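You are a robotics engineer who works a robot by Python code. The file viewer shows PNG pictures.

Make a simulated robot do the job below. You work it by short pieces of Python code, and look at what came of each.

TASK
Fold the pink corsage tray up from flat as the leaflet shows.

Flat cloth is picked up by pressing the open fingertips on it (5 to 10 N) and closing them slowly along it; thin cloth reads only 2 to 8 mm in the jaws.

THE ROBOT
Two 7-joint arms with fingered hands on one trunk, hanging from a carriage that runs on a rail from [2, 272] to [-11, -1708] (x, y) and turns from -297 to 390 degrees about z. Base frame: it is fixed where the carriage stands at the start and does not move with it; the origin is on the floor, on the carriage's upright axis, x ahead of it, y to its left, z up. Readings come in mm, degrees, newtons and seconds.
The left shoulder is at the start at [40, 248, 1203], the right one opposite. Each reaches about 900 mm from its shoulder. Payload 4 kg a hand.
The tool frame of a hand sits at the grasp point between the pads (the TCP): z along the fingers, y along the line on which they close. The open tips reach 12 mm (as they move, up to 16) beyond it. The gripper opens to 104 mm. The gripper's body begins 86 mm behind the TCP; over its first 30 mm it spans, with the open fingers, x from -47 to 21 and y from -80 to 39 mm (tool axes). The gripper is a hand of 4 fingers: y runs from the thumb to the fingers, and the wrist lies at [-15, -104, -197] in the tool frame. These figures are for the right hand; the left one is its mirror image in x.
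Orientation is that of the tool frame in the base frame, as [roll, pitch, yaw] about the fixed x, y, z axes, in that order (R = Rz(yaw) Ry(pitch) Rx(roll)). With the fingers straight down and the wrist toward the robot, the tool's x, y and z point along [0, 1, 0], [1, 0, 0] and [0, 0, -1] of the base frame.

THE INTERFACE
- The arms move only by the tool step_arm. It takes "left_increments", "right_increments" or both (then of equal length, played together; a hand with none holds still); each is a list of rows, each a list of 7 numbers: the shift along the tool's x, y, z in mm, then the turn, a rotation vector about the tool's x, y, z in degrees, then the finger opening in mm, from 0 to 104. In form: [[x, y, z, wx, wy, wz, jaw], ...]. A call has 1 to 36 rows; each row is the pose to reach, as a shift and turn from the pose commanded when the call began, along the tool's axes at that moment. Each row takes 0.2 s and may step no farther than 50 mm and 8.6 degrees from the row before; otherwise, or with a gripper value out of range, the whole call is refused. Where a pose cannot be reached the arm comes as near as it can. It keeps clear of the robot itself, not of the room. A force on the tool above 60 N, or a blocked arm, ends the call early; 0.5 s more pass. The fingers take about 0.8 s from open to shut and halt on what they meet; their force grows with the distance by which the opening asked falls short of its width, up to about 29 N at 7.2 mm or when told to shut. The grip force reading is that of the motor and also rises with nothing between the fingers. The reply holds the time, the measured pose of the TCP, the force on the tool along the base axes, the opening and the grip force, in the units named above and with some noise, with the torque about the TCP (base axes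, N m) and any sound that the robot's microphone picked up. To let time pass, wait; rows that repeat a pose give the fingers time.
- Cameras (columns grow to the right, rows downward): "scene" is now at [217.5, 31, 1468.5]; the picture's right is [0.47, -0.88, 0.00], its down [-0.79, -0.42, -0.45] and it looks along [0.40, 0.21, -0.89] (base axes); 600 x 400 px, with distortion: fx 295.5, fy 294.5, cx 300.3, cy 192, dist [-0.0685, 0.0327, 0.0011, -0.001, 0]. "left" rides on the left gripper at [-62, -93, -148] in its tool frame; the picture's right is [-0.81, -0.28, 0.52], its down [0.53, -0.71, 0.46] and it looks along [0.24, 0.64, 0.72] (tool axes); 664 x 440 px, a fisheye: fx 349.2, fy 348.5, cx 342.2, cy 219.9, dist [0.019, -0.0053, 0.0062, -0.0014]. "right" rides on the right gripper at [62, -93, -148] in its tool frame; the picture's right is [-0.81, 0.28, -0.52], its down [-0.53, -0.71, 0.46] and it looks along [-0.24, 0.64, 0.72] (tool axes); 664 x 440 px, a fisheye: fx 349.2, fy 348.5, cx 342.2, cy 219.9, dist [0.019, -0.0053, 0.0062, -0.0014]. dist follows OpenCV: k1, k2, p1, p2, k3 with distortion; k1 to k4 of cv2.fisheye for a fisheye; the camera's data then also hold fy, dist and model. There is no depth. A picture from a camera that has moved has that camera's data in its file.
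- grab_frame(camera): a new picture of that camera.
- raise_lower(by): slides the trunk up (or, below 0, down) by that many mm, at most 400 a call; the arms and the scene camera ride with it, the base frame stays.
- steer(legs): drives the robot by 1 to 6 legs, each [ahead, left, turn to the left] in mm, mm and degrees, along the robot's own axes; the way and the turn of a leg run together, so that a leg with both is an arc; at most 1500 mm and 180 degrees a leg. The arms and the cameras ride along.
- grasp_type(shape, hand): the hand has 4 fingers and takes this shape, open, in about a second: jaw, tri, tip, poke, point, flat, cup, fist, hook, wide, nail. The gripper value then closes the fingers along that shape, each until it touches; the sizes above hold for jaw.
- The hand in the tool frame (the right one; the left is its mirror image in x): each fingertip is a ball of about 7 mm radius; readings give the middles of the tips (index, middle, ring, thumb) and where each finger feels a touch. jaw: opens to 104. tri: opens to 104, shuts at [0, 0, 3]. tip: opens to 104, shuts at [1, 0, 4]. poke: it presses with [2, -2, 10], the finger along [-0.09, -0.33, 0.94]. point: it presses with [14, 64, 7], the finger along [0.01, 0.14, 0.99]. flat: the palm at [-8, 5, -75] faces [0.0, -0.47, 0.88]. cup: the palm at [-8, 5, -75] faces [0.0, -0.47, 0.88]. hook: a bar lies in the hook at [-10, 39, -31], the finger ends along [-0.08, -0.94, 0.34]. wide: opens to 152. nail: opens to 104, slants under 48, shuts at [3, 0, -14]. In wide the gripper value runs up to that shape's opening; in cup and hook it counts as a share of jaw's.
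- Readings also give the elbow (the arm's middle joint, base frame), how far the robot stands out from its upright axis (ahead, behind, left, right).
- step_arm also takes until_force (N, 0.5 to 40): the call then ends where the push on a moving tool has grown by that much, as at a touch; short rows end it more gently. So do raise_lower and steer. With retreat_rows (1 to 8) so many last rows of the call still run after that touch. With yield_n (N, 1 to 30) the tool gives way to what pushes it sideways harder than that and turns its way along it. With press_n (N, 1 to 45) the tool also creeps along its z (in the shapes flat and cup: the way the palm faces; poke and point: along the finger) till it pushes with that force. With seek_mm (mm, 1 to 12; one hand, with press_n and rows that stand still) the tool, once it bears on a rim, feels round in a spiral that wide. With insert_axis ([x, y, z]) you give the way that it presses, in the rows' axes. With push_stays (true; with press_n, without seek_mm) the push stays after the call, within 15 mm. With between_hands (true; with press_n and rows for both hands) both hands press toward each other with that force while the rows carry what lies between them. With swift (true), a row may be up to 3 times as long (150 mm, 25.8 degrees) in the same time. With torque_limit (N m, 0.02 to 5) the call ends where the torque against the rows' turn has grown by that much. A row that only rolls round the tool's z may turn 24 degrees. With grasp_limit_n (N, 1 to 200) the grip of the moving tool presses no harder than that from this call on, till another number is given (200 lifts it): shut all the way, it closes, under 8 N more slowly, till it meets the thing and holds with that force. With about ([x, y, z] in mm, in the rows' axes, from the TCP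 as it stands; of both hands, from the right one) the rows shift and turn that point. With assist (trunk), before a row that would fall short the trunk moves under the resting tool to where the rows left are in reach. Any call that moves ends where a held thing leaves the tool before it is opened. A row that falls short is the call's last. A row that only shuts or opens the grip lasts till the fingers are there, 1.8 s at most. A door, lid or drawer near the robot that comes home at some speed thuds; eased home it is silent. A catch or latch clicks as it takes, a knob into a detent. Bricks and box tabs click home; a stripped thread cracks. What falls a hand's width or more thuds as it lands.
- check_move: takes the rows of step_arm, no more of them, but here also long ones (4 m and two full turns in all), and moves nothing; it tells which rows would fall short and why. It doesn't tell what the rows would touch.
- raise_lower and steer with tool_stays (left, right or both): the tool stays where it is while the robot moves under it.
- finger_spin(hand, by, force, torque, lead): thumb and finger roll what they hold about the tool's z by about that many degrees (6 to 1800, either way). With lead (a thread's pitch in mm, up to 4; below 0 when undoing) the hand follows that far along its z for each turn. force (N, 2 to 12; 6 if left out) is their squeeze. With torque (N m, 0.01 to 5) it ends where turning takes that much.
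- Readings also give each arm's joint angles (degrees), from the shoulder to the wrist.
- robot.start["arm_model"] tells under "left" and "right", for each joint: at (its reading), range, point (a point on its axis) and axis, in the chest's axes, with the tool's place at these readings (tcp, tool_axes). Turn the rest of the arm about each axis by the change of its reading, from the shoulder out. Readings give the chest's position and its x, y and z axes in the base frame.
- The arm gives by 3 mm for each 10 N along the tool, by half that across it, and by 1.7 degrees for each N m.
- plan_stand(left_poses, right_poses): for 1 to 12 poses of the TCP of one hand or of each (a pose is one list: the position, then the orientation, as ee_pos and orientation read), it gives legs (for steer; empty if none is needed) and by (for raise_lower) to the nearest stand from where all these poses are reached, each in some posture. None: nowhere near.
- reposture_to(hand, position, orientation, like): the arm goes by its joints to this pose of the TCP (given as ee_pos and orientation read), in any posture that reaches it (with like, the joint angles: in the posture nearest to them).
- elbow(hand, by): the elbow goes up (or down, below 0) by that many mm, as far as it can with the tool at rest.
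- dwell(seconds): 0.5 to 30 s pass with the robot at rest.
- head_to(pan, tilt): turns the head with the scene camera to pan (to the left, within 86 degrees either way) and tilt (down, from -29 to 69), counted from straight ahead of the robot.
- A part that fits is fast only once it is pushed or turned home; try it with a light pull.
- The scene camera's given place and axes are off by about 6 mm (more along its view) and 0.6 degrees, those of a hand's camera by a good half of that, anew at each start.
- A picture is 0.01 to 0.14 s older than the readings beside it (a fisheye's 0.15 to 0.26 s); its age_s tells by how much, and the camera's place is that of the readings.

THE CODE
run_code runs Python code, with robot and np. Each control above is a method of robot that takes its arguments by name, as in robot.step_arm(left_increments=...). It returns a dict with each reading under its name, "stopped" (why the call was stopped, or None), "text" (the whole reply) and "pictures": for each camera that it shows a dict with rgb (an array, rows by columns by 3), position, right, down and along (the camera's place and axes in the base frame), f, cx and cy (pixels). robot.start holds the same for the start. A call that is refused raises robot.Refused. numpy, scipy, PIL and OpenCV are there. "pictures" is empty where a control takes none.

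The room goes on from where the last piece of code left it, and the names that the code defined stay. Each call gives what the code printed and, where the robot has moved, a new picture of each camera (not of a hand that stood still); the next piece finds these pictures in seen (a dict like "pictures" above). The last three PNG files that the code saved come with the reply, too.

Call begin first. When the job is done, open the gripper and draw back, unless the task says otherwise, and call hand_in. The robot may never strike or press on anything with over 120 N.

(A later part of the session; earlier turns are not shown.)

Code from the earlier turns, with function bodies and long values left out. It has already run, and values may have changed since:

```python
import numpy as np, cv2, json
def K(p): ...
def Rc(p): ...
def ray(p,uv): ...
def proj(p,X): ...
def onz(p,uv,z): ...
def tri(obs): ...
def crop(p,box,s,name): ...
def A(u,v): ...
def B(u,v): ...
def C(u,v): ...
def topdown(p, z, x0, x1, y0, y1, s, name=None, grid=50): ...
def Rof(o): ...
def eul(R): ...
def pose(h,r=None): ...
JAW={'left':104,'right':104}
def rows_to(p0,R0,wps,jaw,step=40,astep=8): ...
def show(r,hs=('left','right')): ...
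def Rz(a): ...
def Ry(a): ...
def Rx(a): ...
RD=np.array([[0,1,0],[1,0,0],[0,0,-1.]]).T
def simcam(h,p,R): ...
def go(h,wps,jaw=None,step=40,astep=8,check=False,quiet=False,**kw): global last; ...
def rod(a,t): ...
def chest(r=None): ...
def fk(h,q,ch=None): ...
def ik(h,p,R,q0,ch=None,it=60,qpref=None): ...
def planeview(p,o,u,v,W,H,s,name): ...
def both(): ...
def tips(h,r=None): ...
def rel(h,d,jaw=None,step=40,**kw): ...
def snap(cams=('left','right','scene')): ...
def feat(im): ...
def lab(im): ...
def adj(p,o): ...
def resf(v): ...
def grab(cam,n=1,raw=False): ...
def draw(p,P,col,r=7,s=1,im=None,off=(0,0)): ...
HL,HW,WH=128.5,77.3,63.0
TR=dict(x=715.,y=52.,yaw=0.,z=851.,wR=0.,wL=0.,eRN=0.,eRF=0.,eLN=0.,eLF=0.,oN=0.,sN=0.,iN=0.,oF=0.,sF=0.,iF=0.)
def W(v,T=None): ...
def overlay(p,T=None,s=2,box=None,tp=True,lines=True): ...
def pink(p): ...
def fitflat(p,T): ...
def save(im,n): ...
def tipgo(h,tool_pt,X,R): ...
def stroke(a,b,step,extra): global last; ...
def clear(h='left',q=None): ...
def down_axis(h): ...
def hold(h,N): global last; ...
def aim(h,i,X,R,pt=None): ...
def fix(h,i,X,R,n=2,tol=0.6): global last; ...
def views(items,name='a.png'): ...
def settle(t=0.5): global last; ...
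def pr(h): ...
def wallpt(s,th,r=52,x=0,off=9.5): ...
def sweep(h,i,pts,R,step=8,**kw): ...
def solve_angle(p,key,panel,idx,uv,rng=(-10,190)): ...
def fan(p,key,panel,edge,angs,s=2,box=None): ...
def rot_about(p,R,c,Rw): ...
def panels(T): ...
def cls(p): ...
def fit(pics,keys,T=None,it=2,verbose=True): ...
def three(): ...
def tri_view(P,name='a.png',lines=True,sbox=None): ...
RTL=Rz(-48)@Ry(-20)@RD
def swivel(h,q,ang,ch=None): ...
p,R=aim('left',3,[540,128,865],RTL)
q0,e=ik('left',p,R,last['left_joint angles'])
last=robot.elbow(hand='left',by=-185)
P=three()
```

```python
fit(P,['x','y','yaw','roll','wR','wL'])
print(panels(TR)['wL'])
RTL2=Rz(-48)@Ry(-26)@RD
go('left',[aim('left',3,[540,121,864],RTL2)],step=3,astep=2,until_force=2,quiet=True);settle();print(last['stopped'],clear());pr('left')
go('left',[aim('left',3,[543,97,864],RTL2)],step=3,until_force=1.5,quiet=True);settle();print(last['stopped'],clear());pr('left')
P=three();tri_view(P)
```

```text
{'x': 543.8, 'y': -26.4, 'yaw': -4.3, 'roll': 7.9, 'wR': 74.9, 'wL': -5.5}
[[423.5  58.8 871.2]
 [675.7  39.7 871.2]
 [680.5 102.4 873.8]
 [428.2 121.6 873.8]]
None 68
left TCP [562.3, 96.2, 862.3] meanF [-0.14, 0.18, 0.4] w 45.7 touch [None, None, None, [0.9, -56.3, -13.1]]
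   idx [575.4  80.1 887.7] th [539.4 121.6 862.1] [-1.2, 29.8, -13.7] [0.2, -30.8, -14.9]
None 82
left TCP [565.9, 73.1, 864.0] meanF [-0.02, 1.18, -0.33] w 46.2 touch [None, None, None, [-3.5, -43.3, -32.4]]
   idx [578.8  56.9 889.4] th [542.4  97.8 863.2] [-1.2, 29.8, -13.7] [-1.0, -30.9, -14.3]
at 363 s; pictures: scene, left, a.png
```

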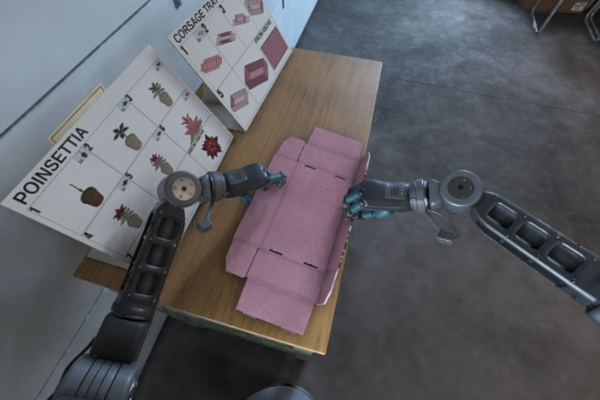

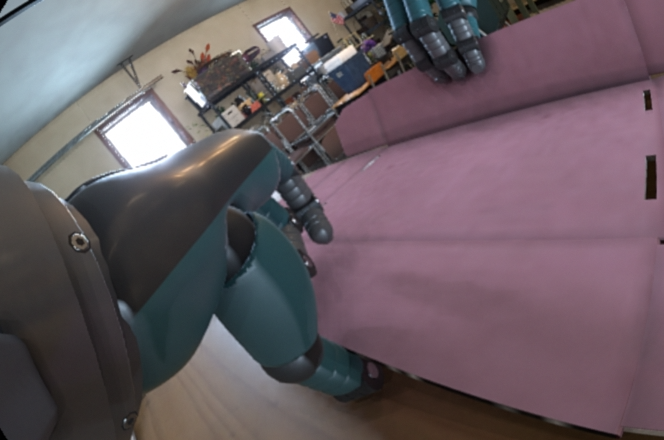

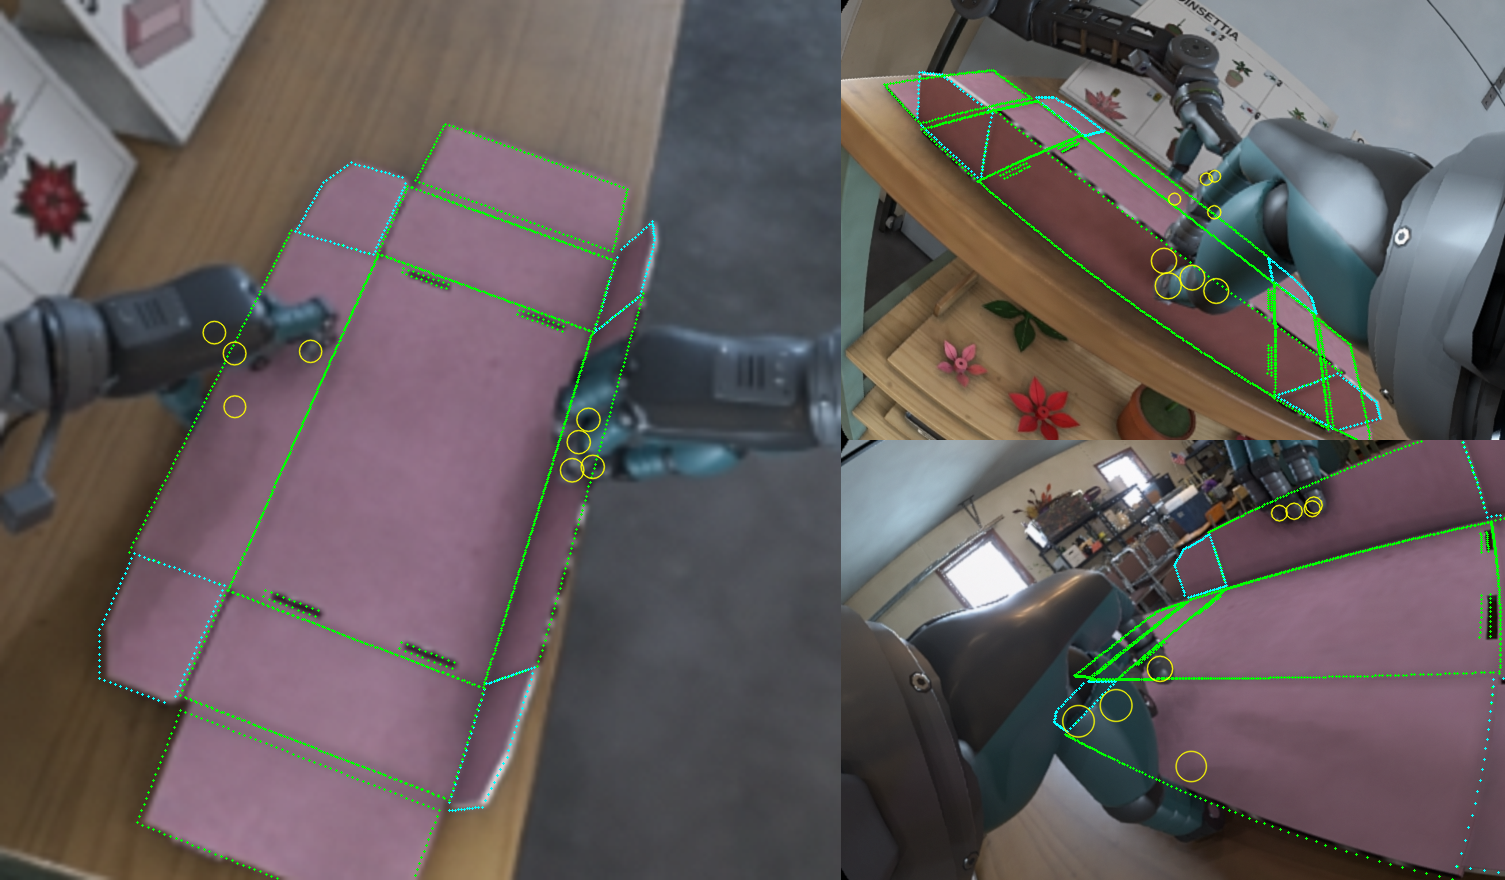

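```python
p,R=pose('right');c=np.array([p[0],TR['y']-HW-1.5,849.5])
go('right',[rot_about(p,R,c+[0,0,0],Rx(-a)) for a in (5,10,15,18)],astep=2,quiet=True);settle();pr('right');pr('left')
go('right',[pose('right')],jaw=12,quiet=True);go('right',[pose('right')]*2,jaw=40,quiet=True,grasp_limit_n=200);settle()
rel('right',[0,-5,70],step=15,quiet=True);settle();pr('left')
P=three();TR.update(wR=88,wL=0,roll=6);fit(P,['x','y','yaw','roll','wR','wL']);tri_view(P)
```

```text
right TCP [541.2, -107.6, 899.1] meanF [0.53, -1.54, 0.86] w 0.0 touch [[8.3, 0.9, 4.3], [-9.9, -2.0, 2.4], [-26.2, -4.0, -2.1], [0.5, -4.5, 3.9]]
   idx [ 533.4 -102.3  895.7] th [ 540.8 -116.5  894.7] [7.3, 5.2, 4.5] [1.1, -9.5, 2.6]
left TCP [565.9, 73.2, 863.9] meanF [-0.48, 1.14, -0.41] w 46.2 touch [None, None, None, [-3.6, -43.1, -32.8]]
   idx [578.8  57.  889.4] th [542.6  98.3 862.5] [-1.2, 29.8, -13.7] [-0.6, -31.3, -13.9]
left TCP [565.8, 73.0, 863.8] meanF [-0.06, 0.03, -0.49] w 46.2 touch None
   idx [578.7  56.8 889.2] th [543.1  97.7 862.4] [-1.2, 29.8, -13.7] [-0.4, -30.7, -13.5]
{'x': 542.9, 'y': -29.4, 'yaw': -4.2, 'roll': 6.3, 'wR': 86.9, 'wL': -3.0}
at 371 s; pictures: scene, right, a.png
```

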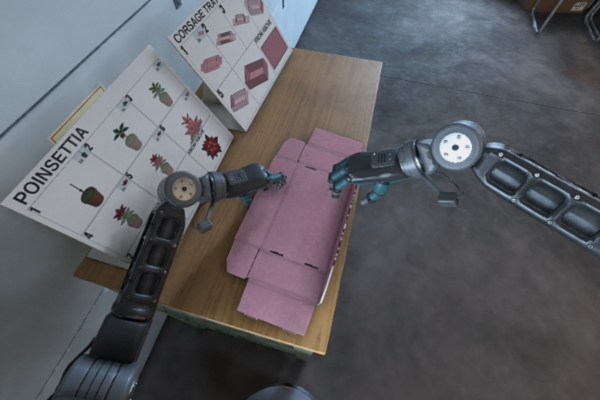

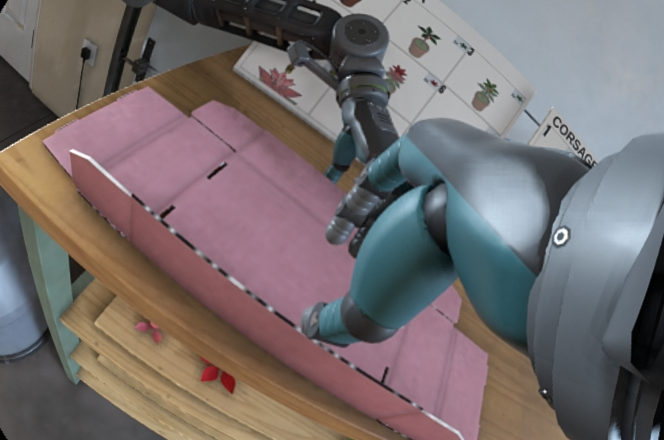

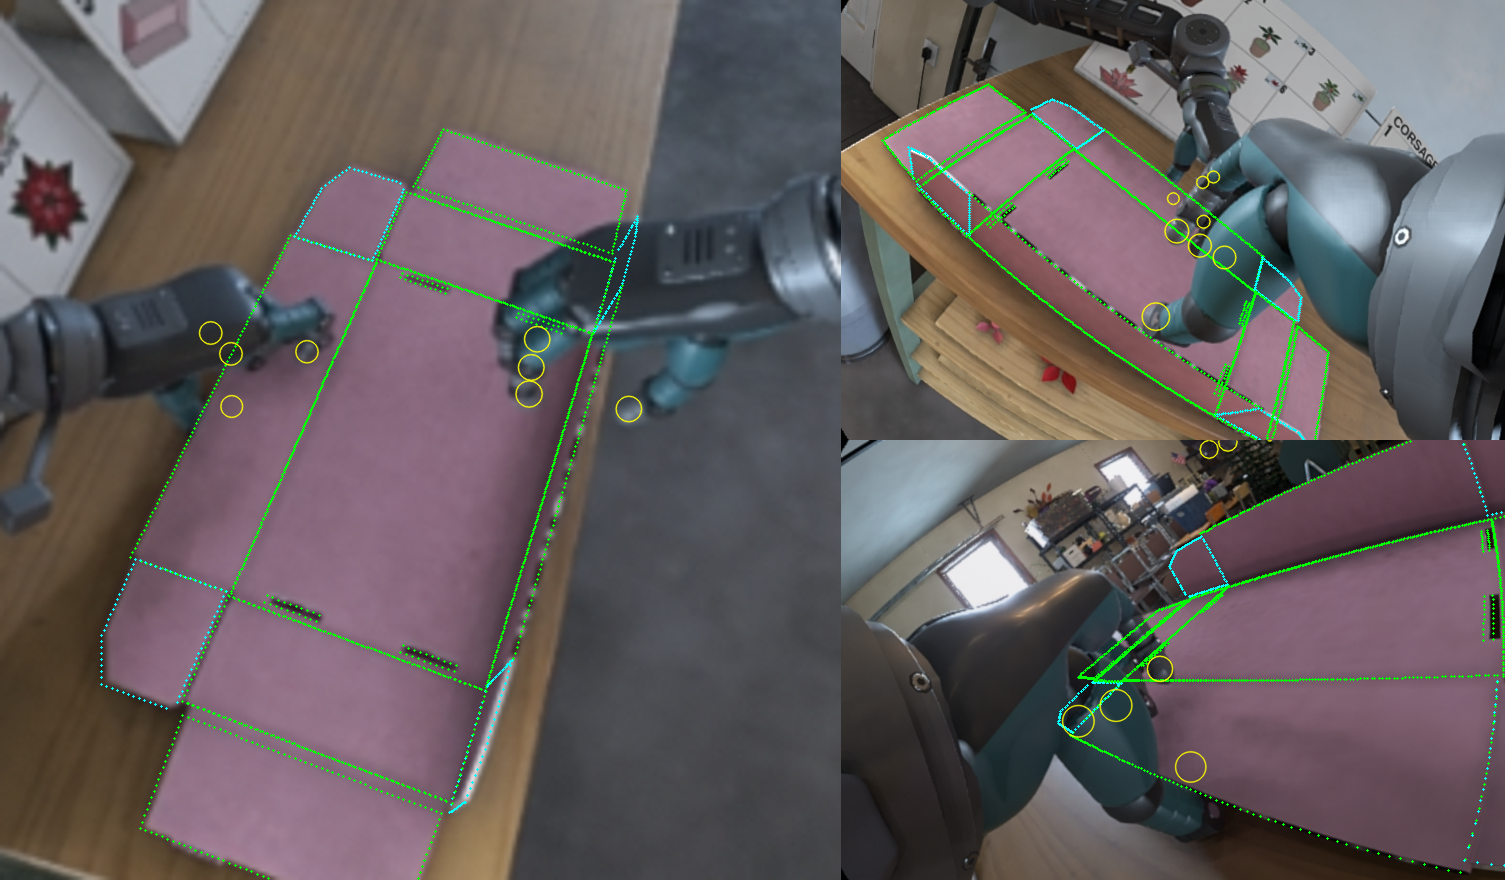

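```python
RHR=Rz(-4)@Rx(20)@Ry(-0.3)@RD
p,R=pose('right')
go('right',[(p+[0,0,20],R),(W([0,-10,130]),Rz(-4)@RD)],quiet=True)
last=robot.grasp_type(shape='tip',hand='right');JAW['right']=104
go('right',[(W([0,8,70]),RHR)],quiet=True);settle()
go('right',[(W([0,8,32]),RHR)],step=5,until_force=3,quiet=True);settle();print(last['stopped']);pr('right')
rel('right',[0,0,-26],step=1.5,until_force=12);settle();pr('right');pr('left')
P=three();TR.update(roll=0,wL=20,z=851);fit(P,['x','y','yaw','wL']);tri_view(P)
```

```text
None
right TCP [541.0, -21.3, 880.1] meanF [-0.28, 0.0, -0.24] w 100.2 touch None
   idx [595.2 -23.9 876.1] th [483.3 -16.7 878. ] [-0.3, 54.2, 4.2] [-0.1, -57.9, 2.1]
STOP: stopped in row 18 (right hand): the force on the tool changed by as much as was asked; the commanded pose now lies on the row's line, as far along as the tool got
right [544.8, -22.0, 866.7] [179.4, -19.6, 86.1] F [0.4, -1.1, 8.8] w 88.5 g 0.0 el [405.2, -444.5, 1105.3]
  > left_touch: [-, -, -, [-1.6, -27.1, -19.2]]
  > right_touch: [[-4.0, 54.8, 9.2], -, -, [-6.2, -62.9, 7.0]]
  > right joints allow a turn about the tool's z of: [100.0, -360.0]
  > stopped in row 18 (right hand): the force on the tool changed by as much as was asked; the commanded pose now lies on the row's line, as far along as the tool got
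right TCP [544.4, -21.9, 866.8] meanF [1.19, -0.91, 7.74] w 87.4 touch [[-3.8, 55.0, 9.1], None, None, [-6.3, -61.9, 8.0]]
   idx [595.7 -24.2 864.1] th [487.9 -17.3 864.8] [0.4, 51.3, 3.5] [-0.2, -56.7, 1.6]
left TCP [566.4, 73.6, 862.8] meanF [-1.38, 1.13, -2.04] w 45.4 touch [None, None, None, [-2.1, -27.0, -18.1]]
   idx [579.2  57.4 888.3] th [542.8  98.2 861.1] [-1.2, 29.8, -13.7] [-1.1, -31.3, -13.6]
{'x': 544.5, 'y': -29.1, 'yaw': -4.0, 'wL': 15.5}
at 386 s; pictures: scene, right, a.png
```

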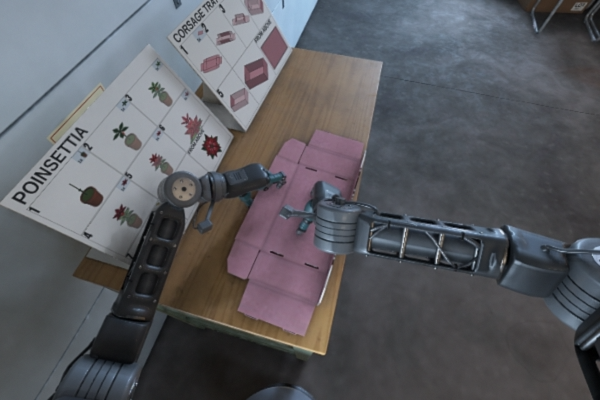

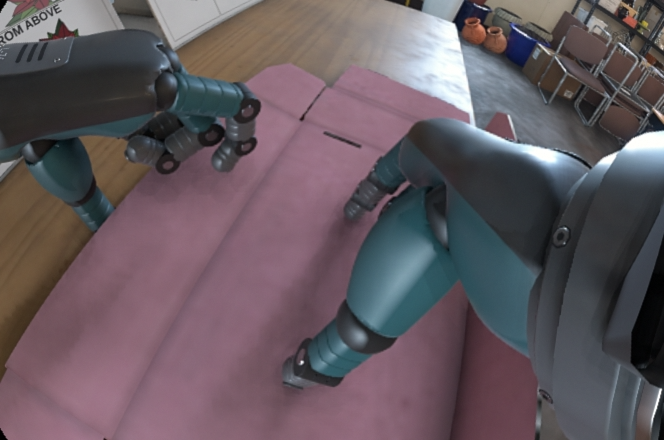

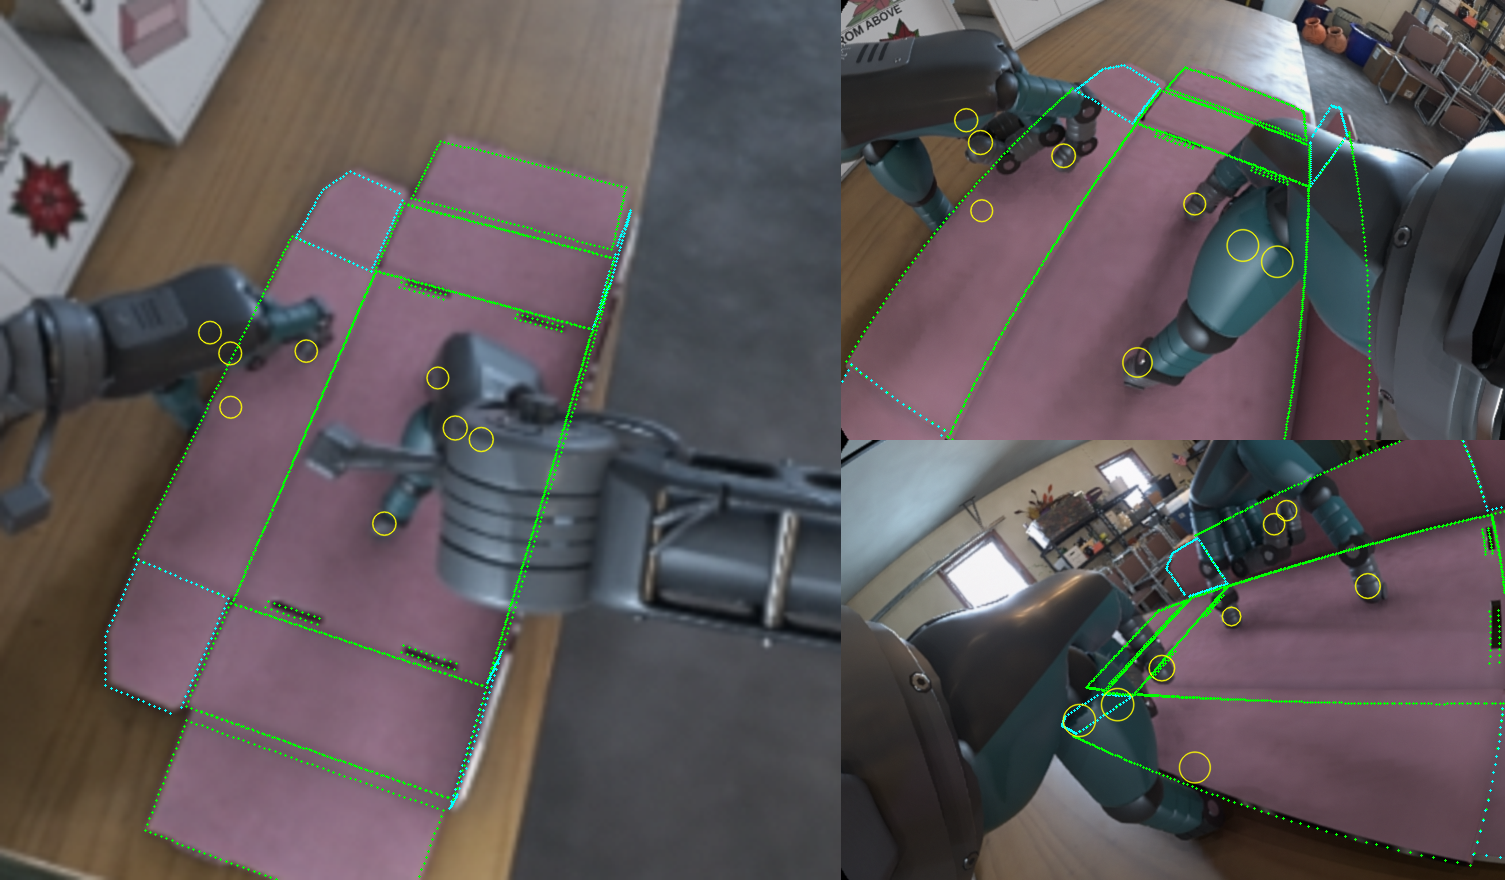

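```python
go('right',[pose('right')]*8,press_n=18,push_stays=True,insert_axis=down_axis('right'));settle();pr('left')
TR['y']-=1
th0=20
for th in (35,50,65,80,90):
    sweep('left',3,[wallpt('L',a,r=51,x=-8) for a in np.linspace(th0,th,4)[1:]],RTL2);th0=th
    if last['stopped']: print(last['stopped']);break
    settle(0.6);print(th,last['left_mean force'],last['right_mean force'],tips('left')[3],last.get('left_touch'),last['right_ee_pos'],clear())
P=three();TR.update(wL=88);fit(P,['x','y','yaw','wL']);tri_view(P)
```

```text
right [544.8, -21.2, 863.8] [179.2, -20.0, 86.3] F [-0.7, -2.5, 18.8] w 85.2 g 0.2 el [403.5, -441.8, 1099.7]
  > left_touch: [-, -, -, [-2.9, -27.5, -18.5]]
  > right_touch: [[-5.2, 56.2, 9.0], -, -, [-4.9, -61.7, 7.3]]
  > right joints allow a turn about the tool's z of: [100.0, -360.0]
left TCP [566.0, 73.1, 861.8] meanF [-1.12, 0.62, -3.56] w 44.9 touch [None, None, None, [-1.5, -27.9, -19.5]]
   idx [578.8  56.9 887.3] th [542.8  97.4 862. ] [-1.2, 29.8, -13.7] [-1.1, -30.0, -15.1]
35 [-1.84, 1.55, -6.85] [1.26, -2.46, 17.93] [544.6  95.1 870.5] [None, None, None, [-3.2, -26.8, -17.2]] [545.1, -21.3, 863.7] 84
50 [-1.55, 2.01, -6.46] [0.98, -2.63, 17.96] [545.3  87.  886.1] [None, None, None, [-4.3, -26.3, -17.2]] [545.3, -21.1, 863.6] 92
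65 [0.89, 3.68, -5.66] [-0.26, -2.55, 17.07] [543.6  78.7 894.6] [None, None, None, [-5.5, -25.7, -13.5]] [545.4, -21.6, 862.7] 97
80 [-0.52, 5.36, -3.84] [-0.32, -3.72, 17.17] [544.2  67.3 899. ] [None, None, None, [-6.8, -25.8, -8.5]] [545.4, -21.7, 862.7] 106
90 [0.38, 5.28, -2.08] [-0.95, -3.7, 17.57] [543.2  57.7 902.9] [None, None, None, [-6.4, -26.3, -8.0]] [542.6, -21.1, 861.8] 112
{'x': 543.7, 'y': -29.0, 'yaw': -5.0, 'wL': 95.0}
at 401 s; pictures: scene, right, left, a.png
```

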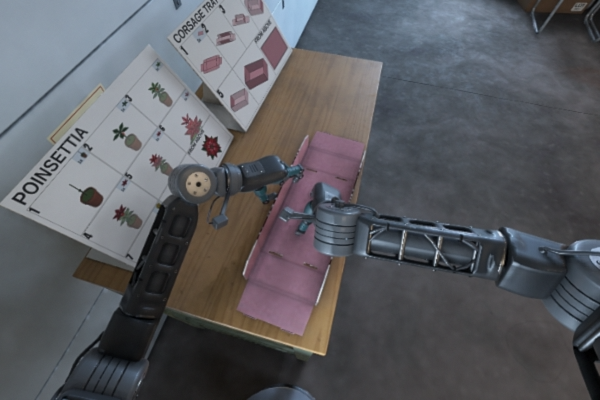

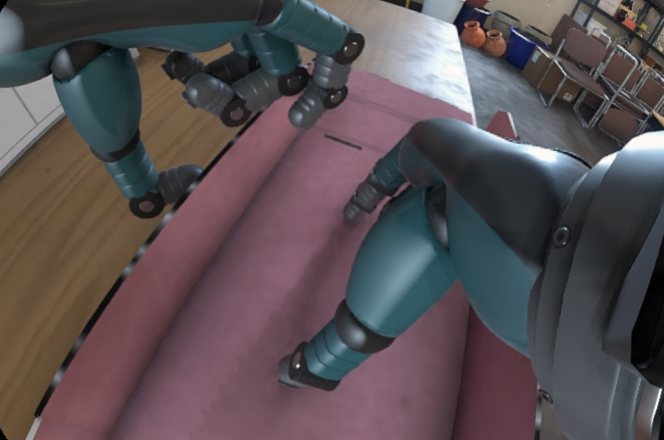

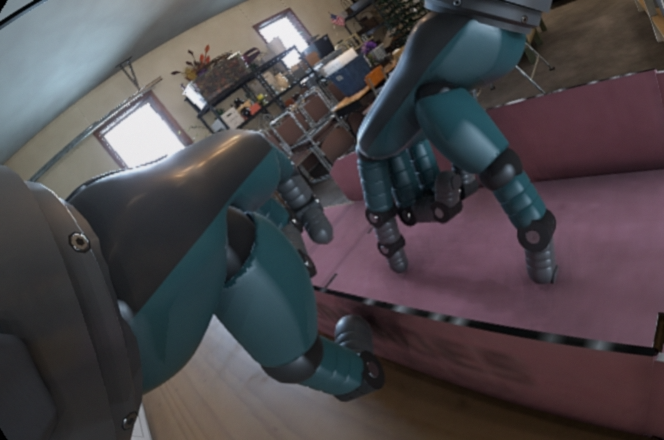

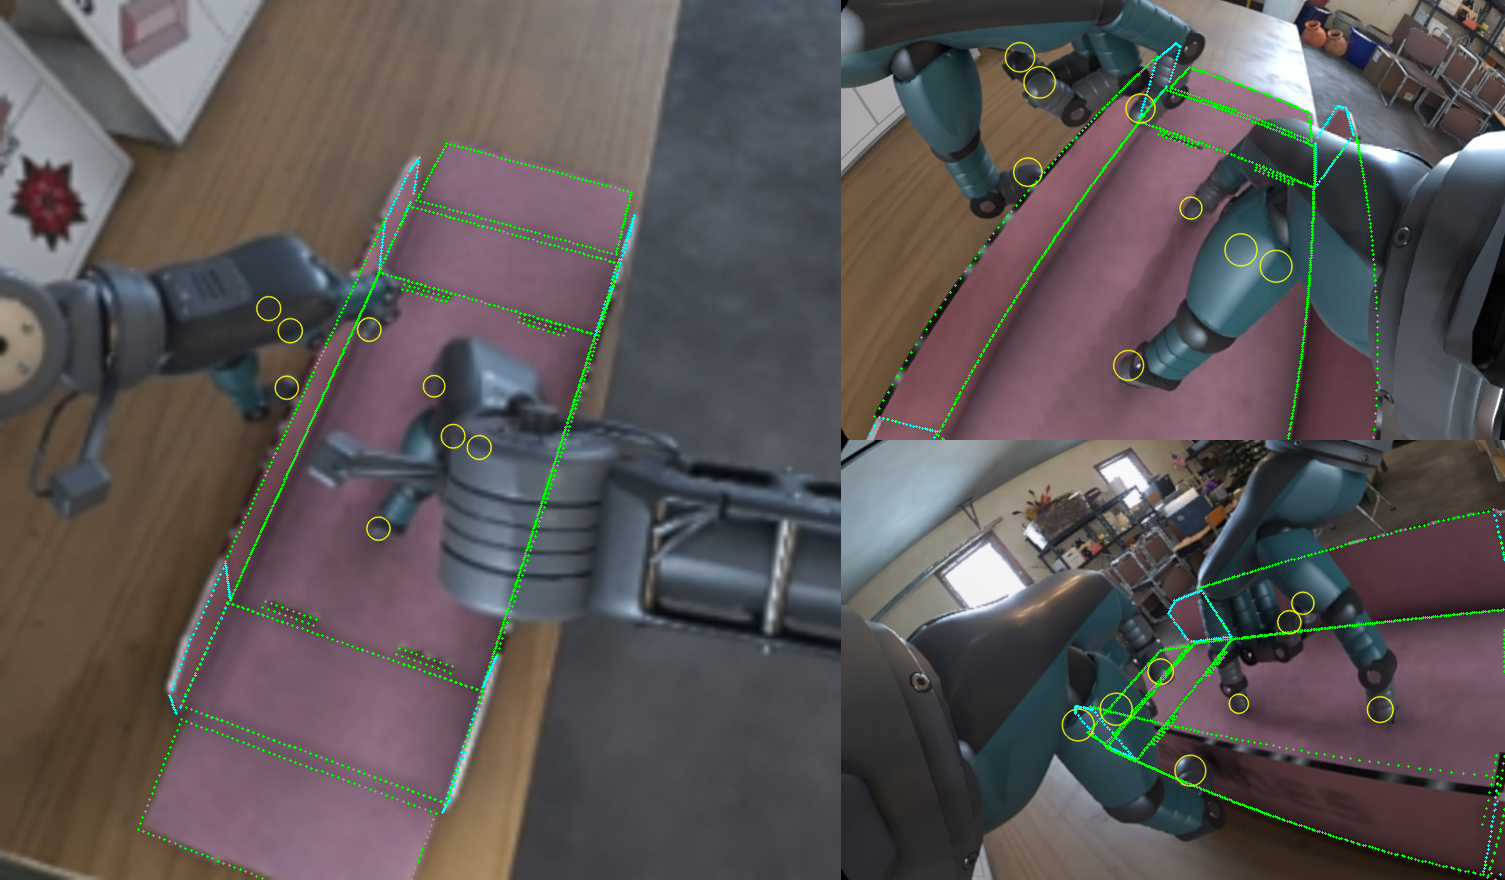

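```python
TR.update(y=-30,yaw=-4.6)
for th in (104,118):
    sweep('left',3,[wallpt('L',a,r=51,x=-8) for a in np.linspace(th0,th,4)[1:]],RTL2);th0=th
    if last['stopped']: print(last['stopped']);break
    settle(1.0);print(th,last['left_mean force'],last['right_mean force'],tips('left')[3],last.get('left_touch'),last['right_ee_pos'],clear())
sweep('left',3,[wallpt('L',a,r=53,x=-8) for a in (110,100,90,80)],RTL2,step=4);settle(2.0);pr('left')
P=three();TR.update(wL=88)
save(np.hstack([fan(P[1],'wL','wL',(2,3),(80,85,90,95,100),2.5,(0,100,340,440)),fan(P[2],'wL','wL',(2,3),(80,85,90,95,100),2.5,(310,100,664,440))]),'a.png')
```

```text
104 [0.55, 4.42, -0.66] [-1.19, -3.33, 17.48] [541.9  44.5 903.9] [None, None, None, [-7.0, -27.1, -7.4]] [542.7, -21.0, 861.7] 121
118 [0.66, 4.56, 0.84] [-1.47, -3.61, 17.51] [541.2  31.9 901.1] [None, None, None, [-7.0, -26.2, -8.6]] [542.6, -20.9, 861.8] 125
left TCP [565.1, 39.0, 897.5] meanF [-0.07, 0.1, -0.07] w 46.3 touch None
   idx [578.2  22.7 922.8] th [541.2  64.1 897.7] [-1.2, 29.8, -13.7] [-0.8, -31.1, -15.3]
at 415 s; pictures: scene, left, a.png
```

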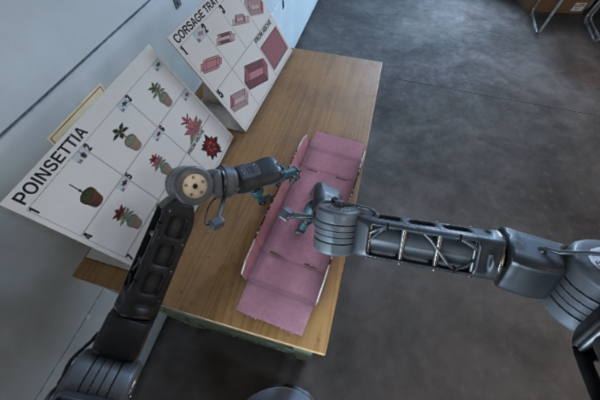

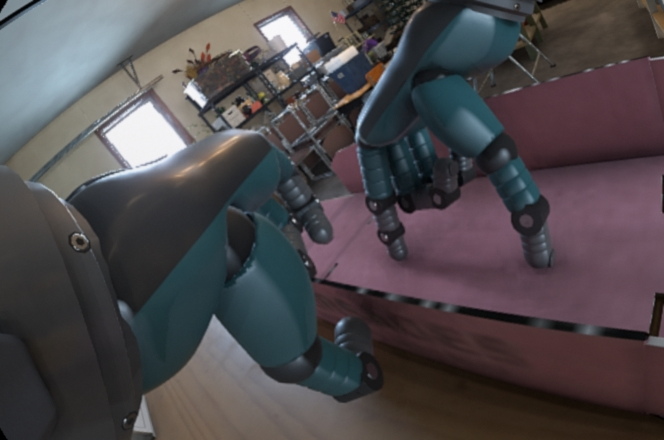

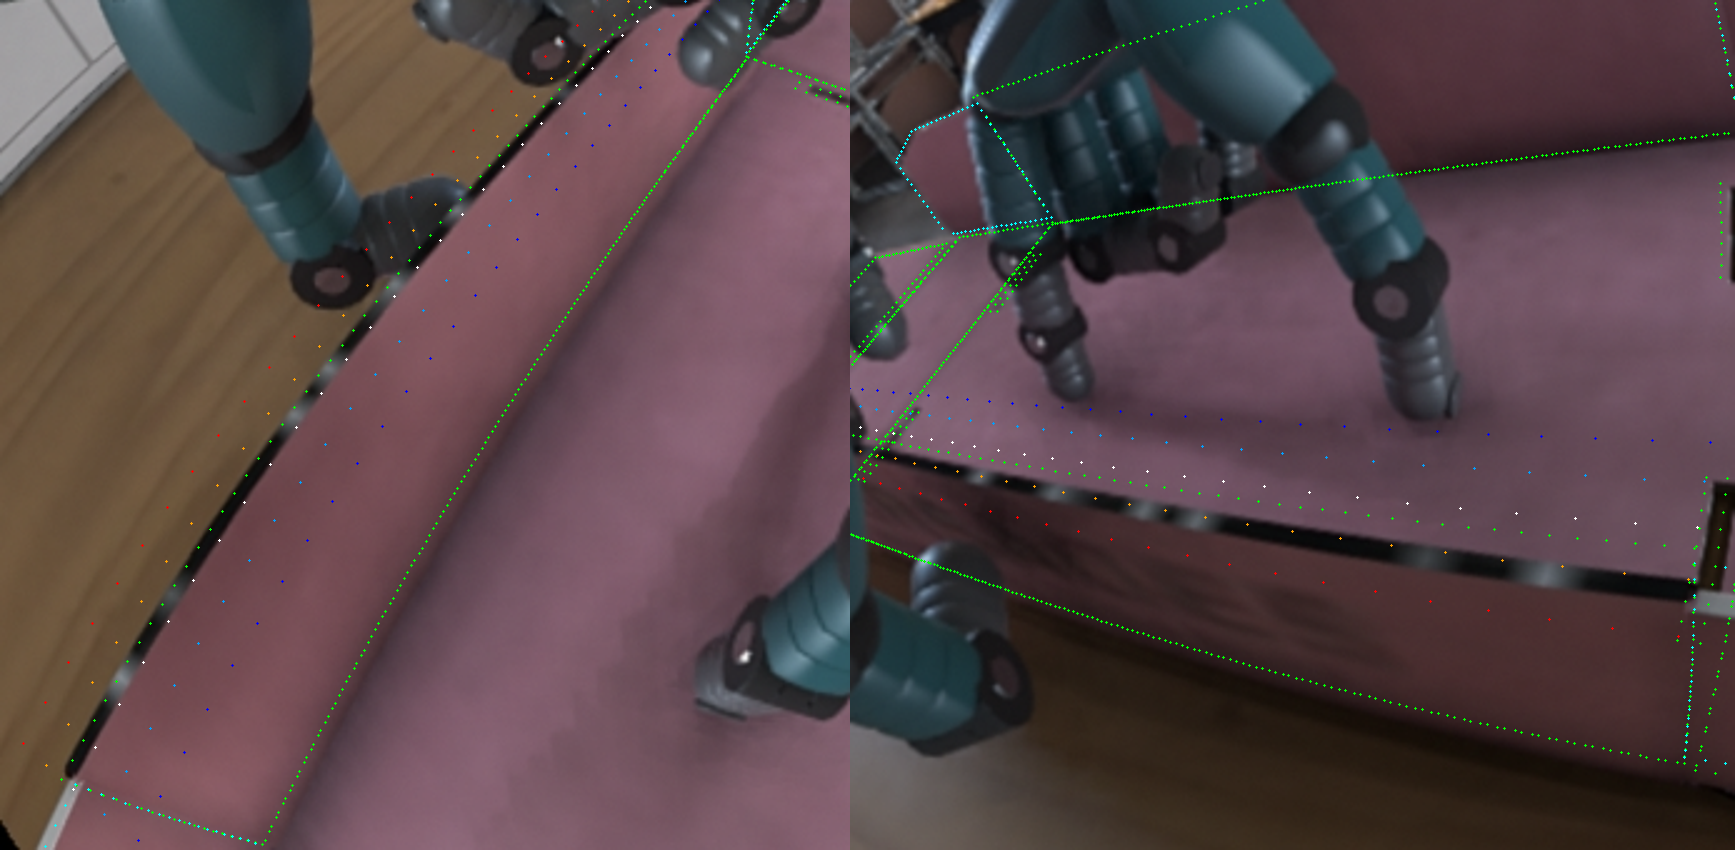

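```python
sweep('left',3,[wallpt('L',a,r=51,x=-8) for a in np.arange(85,121.1,3)],RTL2,step=4);settle(1.0);pr('left')
sweep('left',3,[wallpt('L',a,r=53,x=-8) for a in (110,100,90,82)],RTL2,step=4);settle(0.5)
rel('left',[0,4,50],step=12,quiet=True);settle(3)
P=three();fit(P,['x','y','yaw','wL','wR']);tri_view(P)
```

```text
left TCP [563.4, 6.9, 899.0] meanF [1.23, 4.11, 0.64] w 45.2 touch [None, None, None, [-6.8, -25.7, -8.4]]
   idx [576.3  -9.5 924.3] th [540.4  31.5 899.4] [-1.2, 29.8, -13.7] [-0.8, -30.2, -15.0]
{'x': 543.6, 'y': -27.8, 'yaw': -4.9, 'wL': 95.2, 'wR': 84.6}
at 431 s; pictures: scene, left, a.png
```

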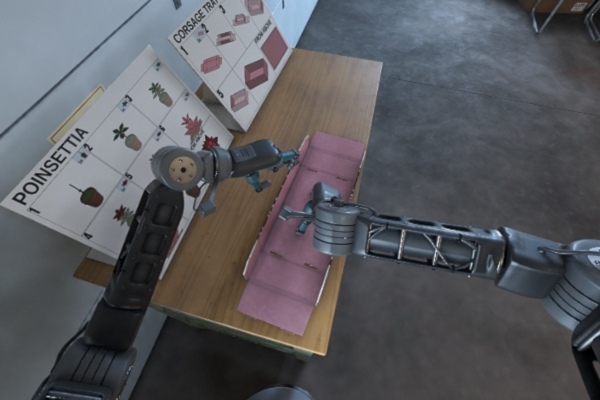

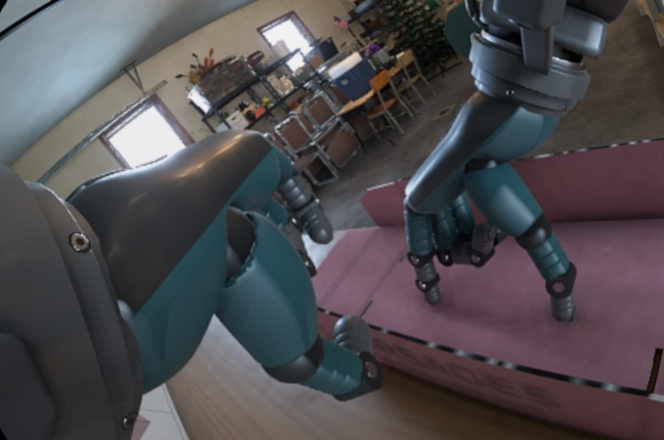

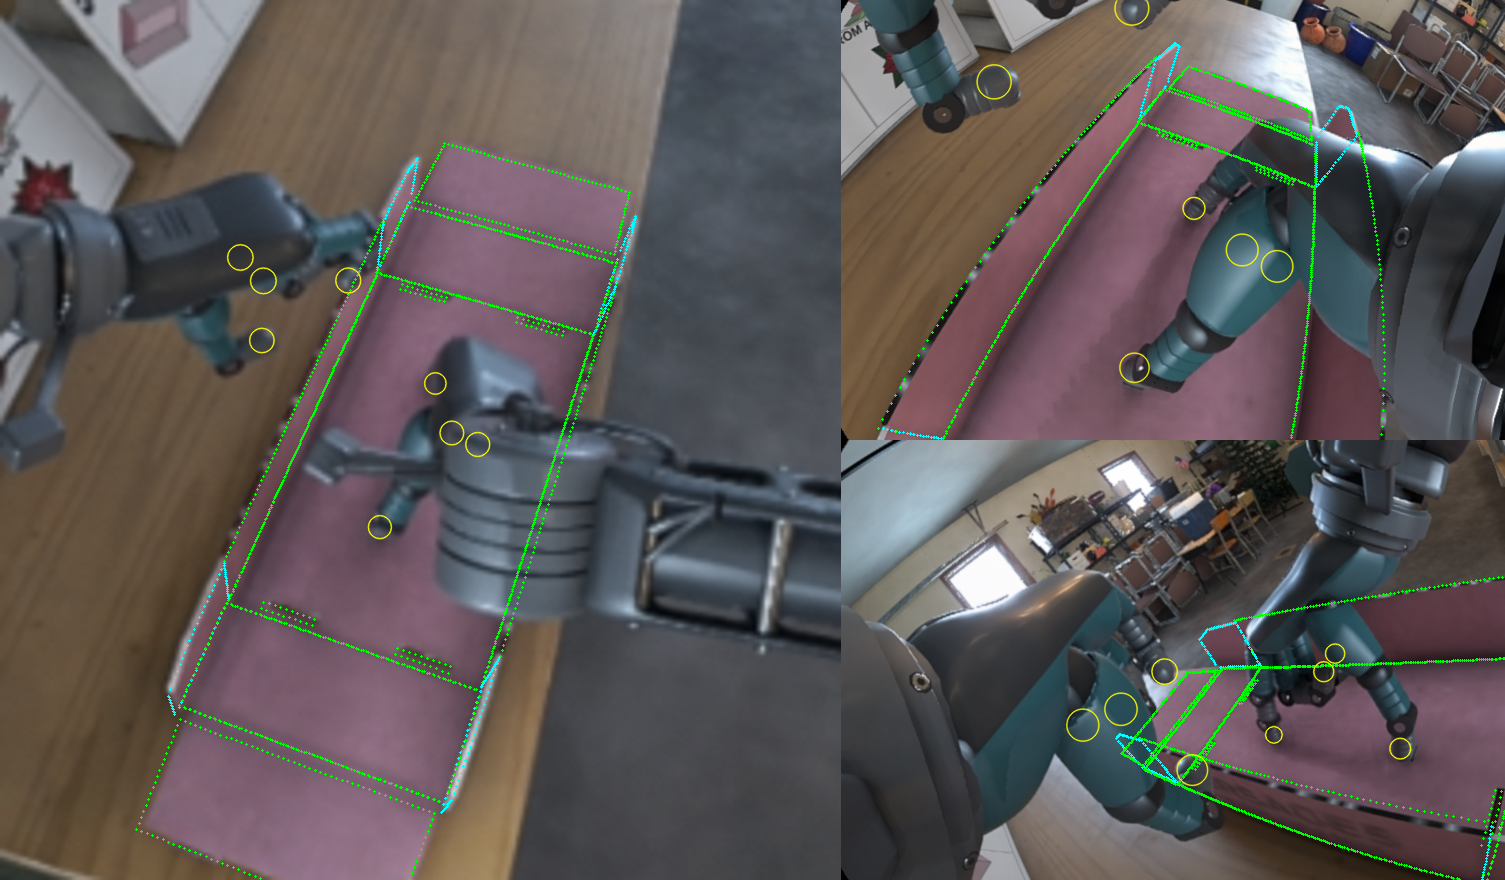

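```python
TR.update(wL=88,wR=87,y=-29,yaw=-4.7)
def place_hold(h,xy,N=14,roll=15):
    global last
    s=1 if h=='right' else -1
    R=Rz(TR['yaw'])@Rx(s*roll)@Ry(-0.3)@RD
    go(h,[(W([xy[0],xy[1],24]),R)],jaw=104,step=20,quiet=True);settle()
    rel(h,[0,0,-22],step=1.5,until_force=3,quiet=True)
    go(h,[pose(h)]*6,press_n=N,push_stays=True,insert_axis=down_axis(h),quiet=True);settle();pr(h)
def earpt(s,e,ph,l=50,hh=47,off=8.5):
    sy=-1 if s=='R' else 1;sx=-1 if e=='N' else 1;b=np.radians(ph)
    v=np.array([sx*np.cos(b),-sy*np.sin(b),0]);n=np.array([sx*np.sin(b),sy*np.cos(b),0])
    return W(np.array([sx*(HL-2),sy*(HW+1),hh])+l*v+off*n)
rel('right',[0,0,14],quiet=True);settle()
place_hold('right',(48,0))
REN=Rz(-10)@Rx(-15)@Ry(-22)@RD
go('left',[([400,90,985],REN)],quiet=True)
last=robot.grasp_type(shape='poke',hand='left');JAW['left']=104;settle();print(last['left_fingertips'],last['left_gripper_width'])
go('left',[aim('left',0,earpt('L','N',-15)+[0,0,35],REN)],quiet=True);settle();print(clear())
P=three();fit(P,['x','y','yaw']);tri_view(P)
```

```text
right TCP [592.9, -32.2, 861.6] meanF [-2.65, -0.65, 14.44] w 94.1 touch [[-1.8, 58.5, 7.1], None, None, [-5.0, -65.6, 7.1]]
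   idx [650.6 -36.3 859. ] th [532.5 -27.4 862.4] [-0.1, 57.9, 2.4] [0.0, -60.6, -0.5]
[[-1.6, 1.5, 3.3], [8.6, -2.8, -47.4], [25.2, -6.7, -56.4], [-5.5, -2.6, -40.9]] 0.3
180
{'x': 543.3, 'y': -33.2, 'yaw': -5.6}
at 450 s; pictures: scene, right, left, a.png
```

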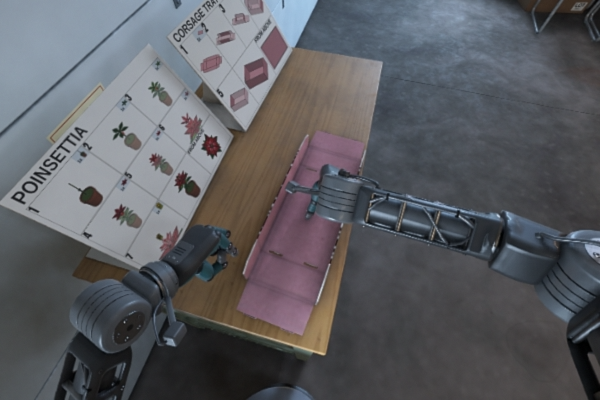

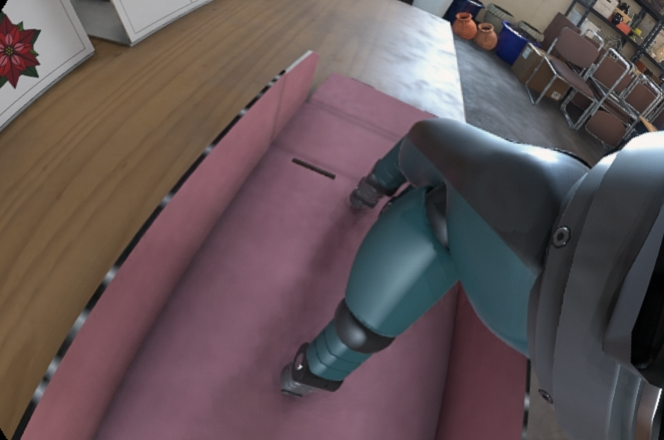

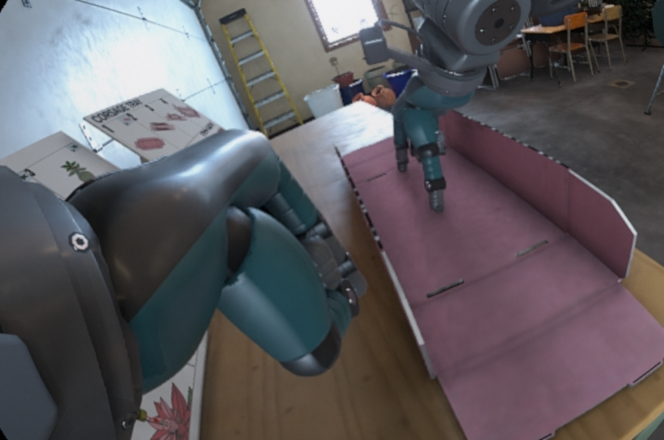

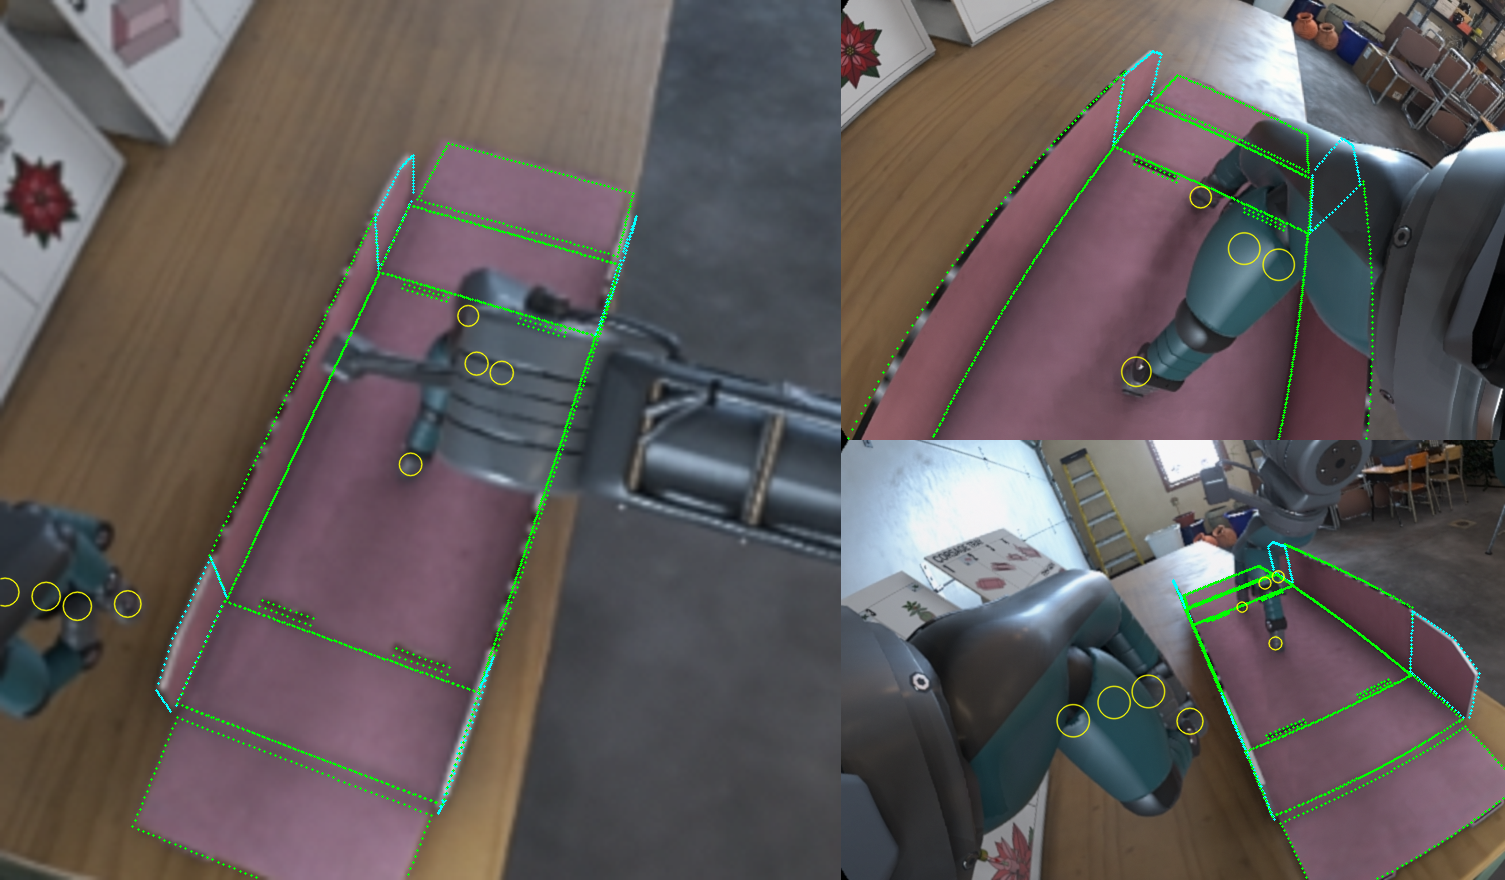

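```python
TR.update(y=-31.5,yaw=-5.2,wL=90,wR=88)
def ear_sweep(h,s,e,R,angs,ph0,l=50):
    for ph in angs:
        sweep(h,0,[earpt(s,e,a,l) for a in np.linspace(ph0,ph,max(2,int(abs(ph-ph0)/6))+1)[1:]],R,step=6);ph0=ph
        if last['stopped']: print(last['stopped']);break
        settle(0.6);t=Rz(-TR['yaw'])@(tips(h)[0]-W([0,0,0]));print(ph,last[h+'_mean force'],t,last.get(h+'_touch'))
go('left',[aim('left',0,earpt('L','N',-15),REN)],step=6,until_force=2,quiet=True);settle();print(last['stopped'])
ear_sweep('left','L','N',REN,(20,50,80),-15)
P=three();TR.update(eLN=80);tri_view(P)
```

```text
None
20 [-0.11, 0.81, 0.0] [-178.9   69.7   47.2] [[-7.6, 1.2, 4.8], None, None, None]
50 [-0.14, 0.42, 0.19] [-162.6   45.5   47.1] [[-4.8, 5.8, 10.3], None, None, None]
80 [-0.79, 0.29, 0.22] [-145.    28.5   47.3] [[-6.1, 8.6, 3.5], None, None, None]
at 464 s; pictures: scene, left, a.png
```

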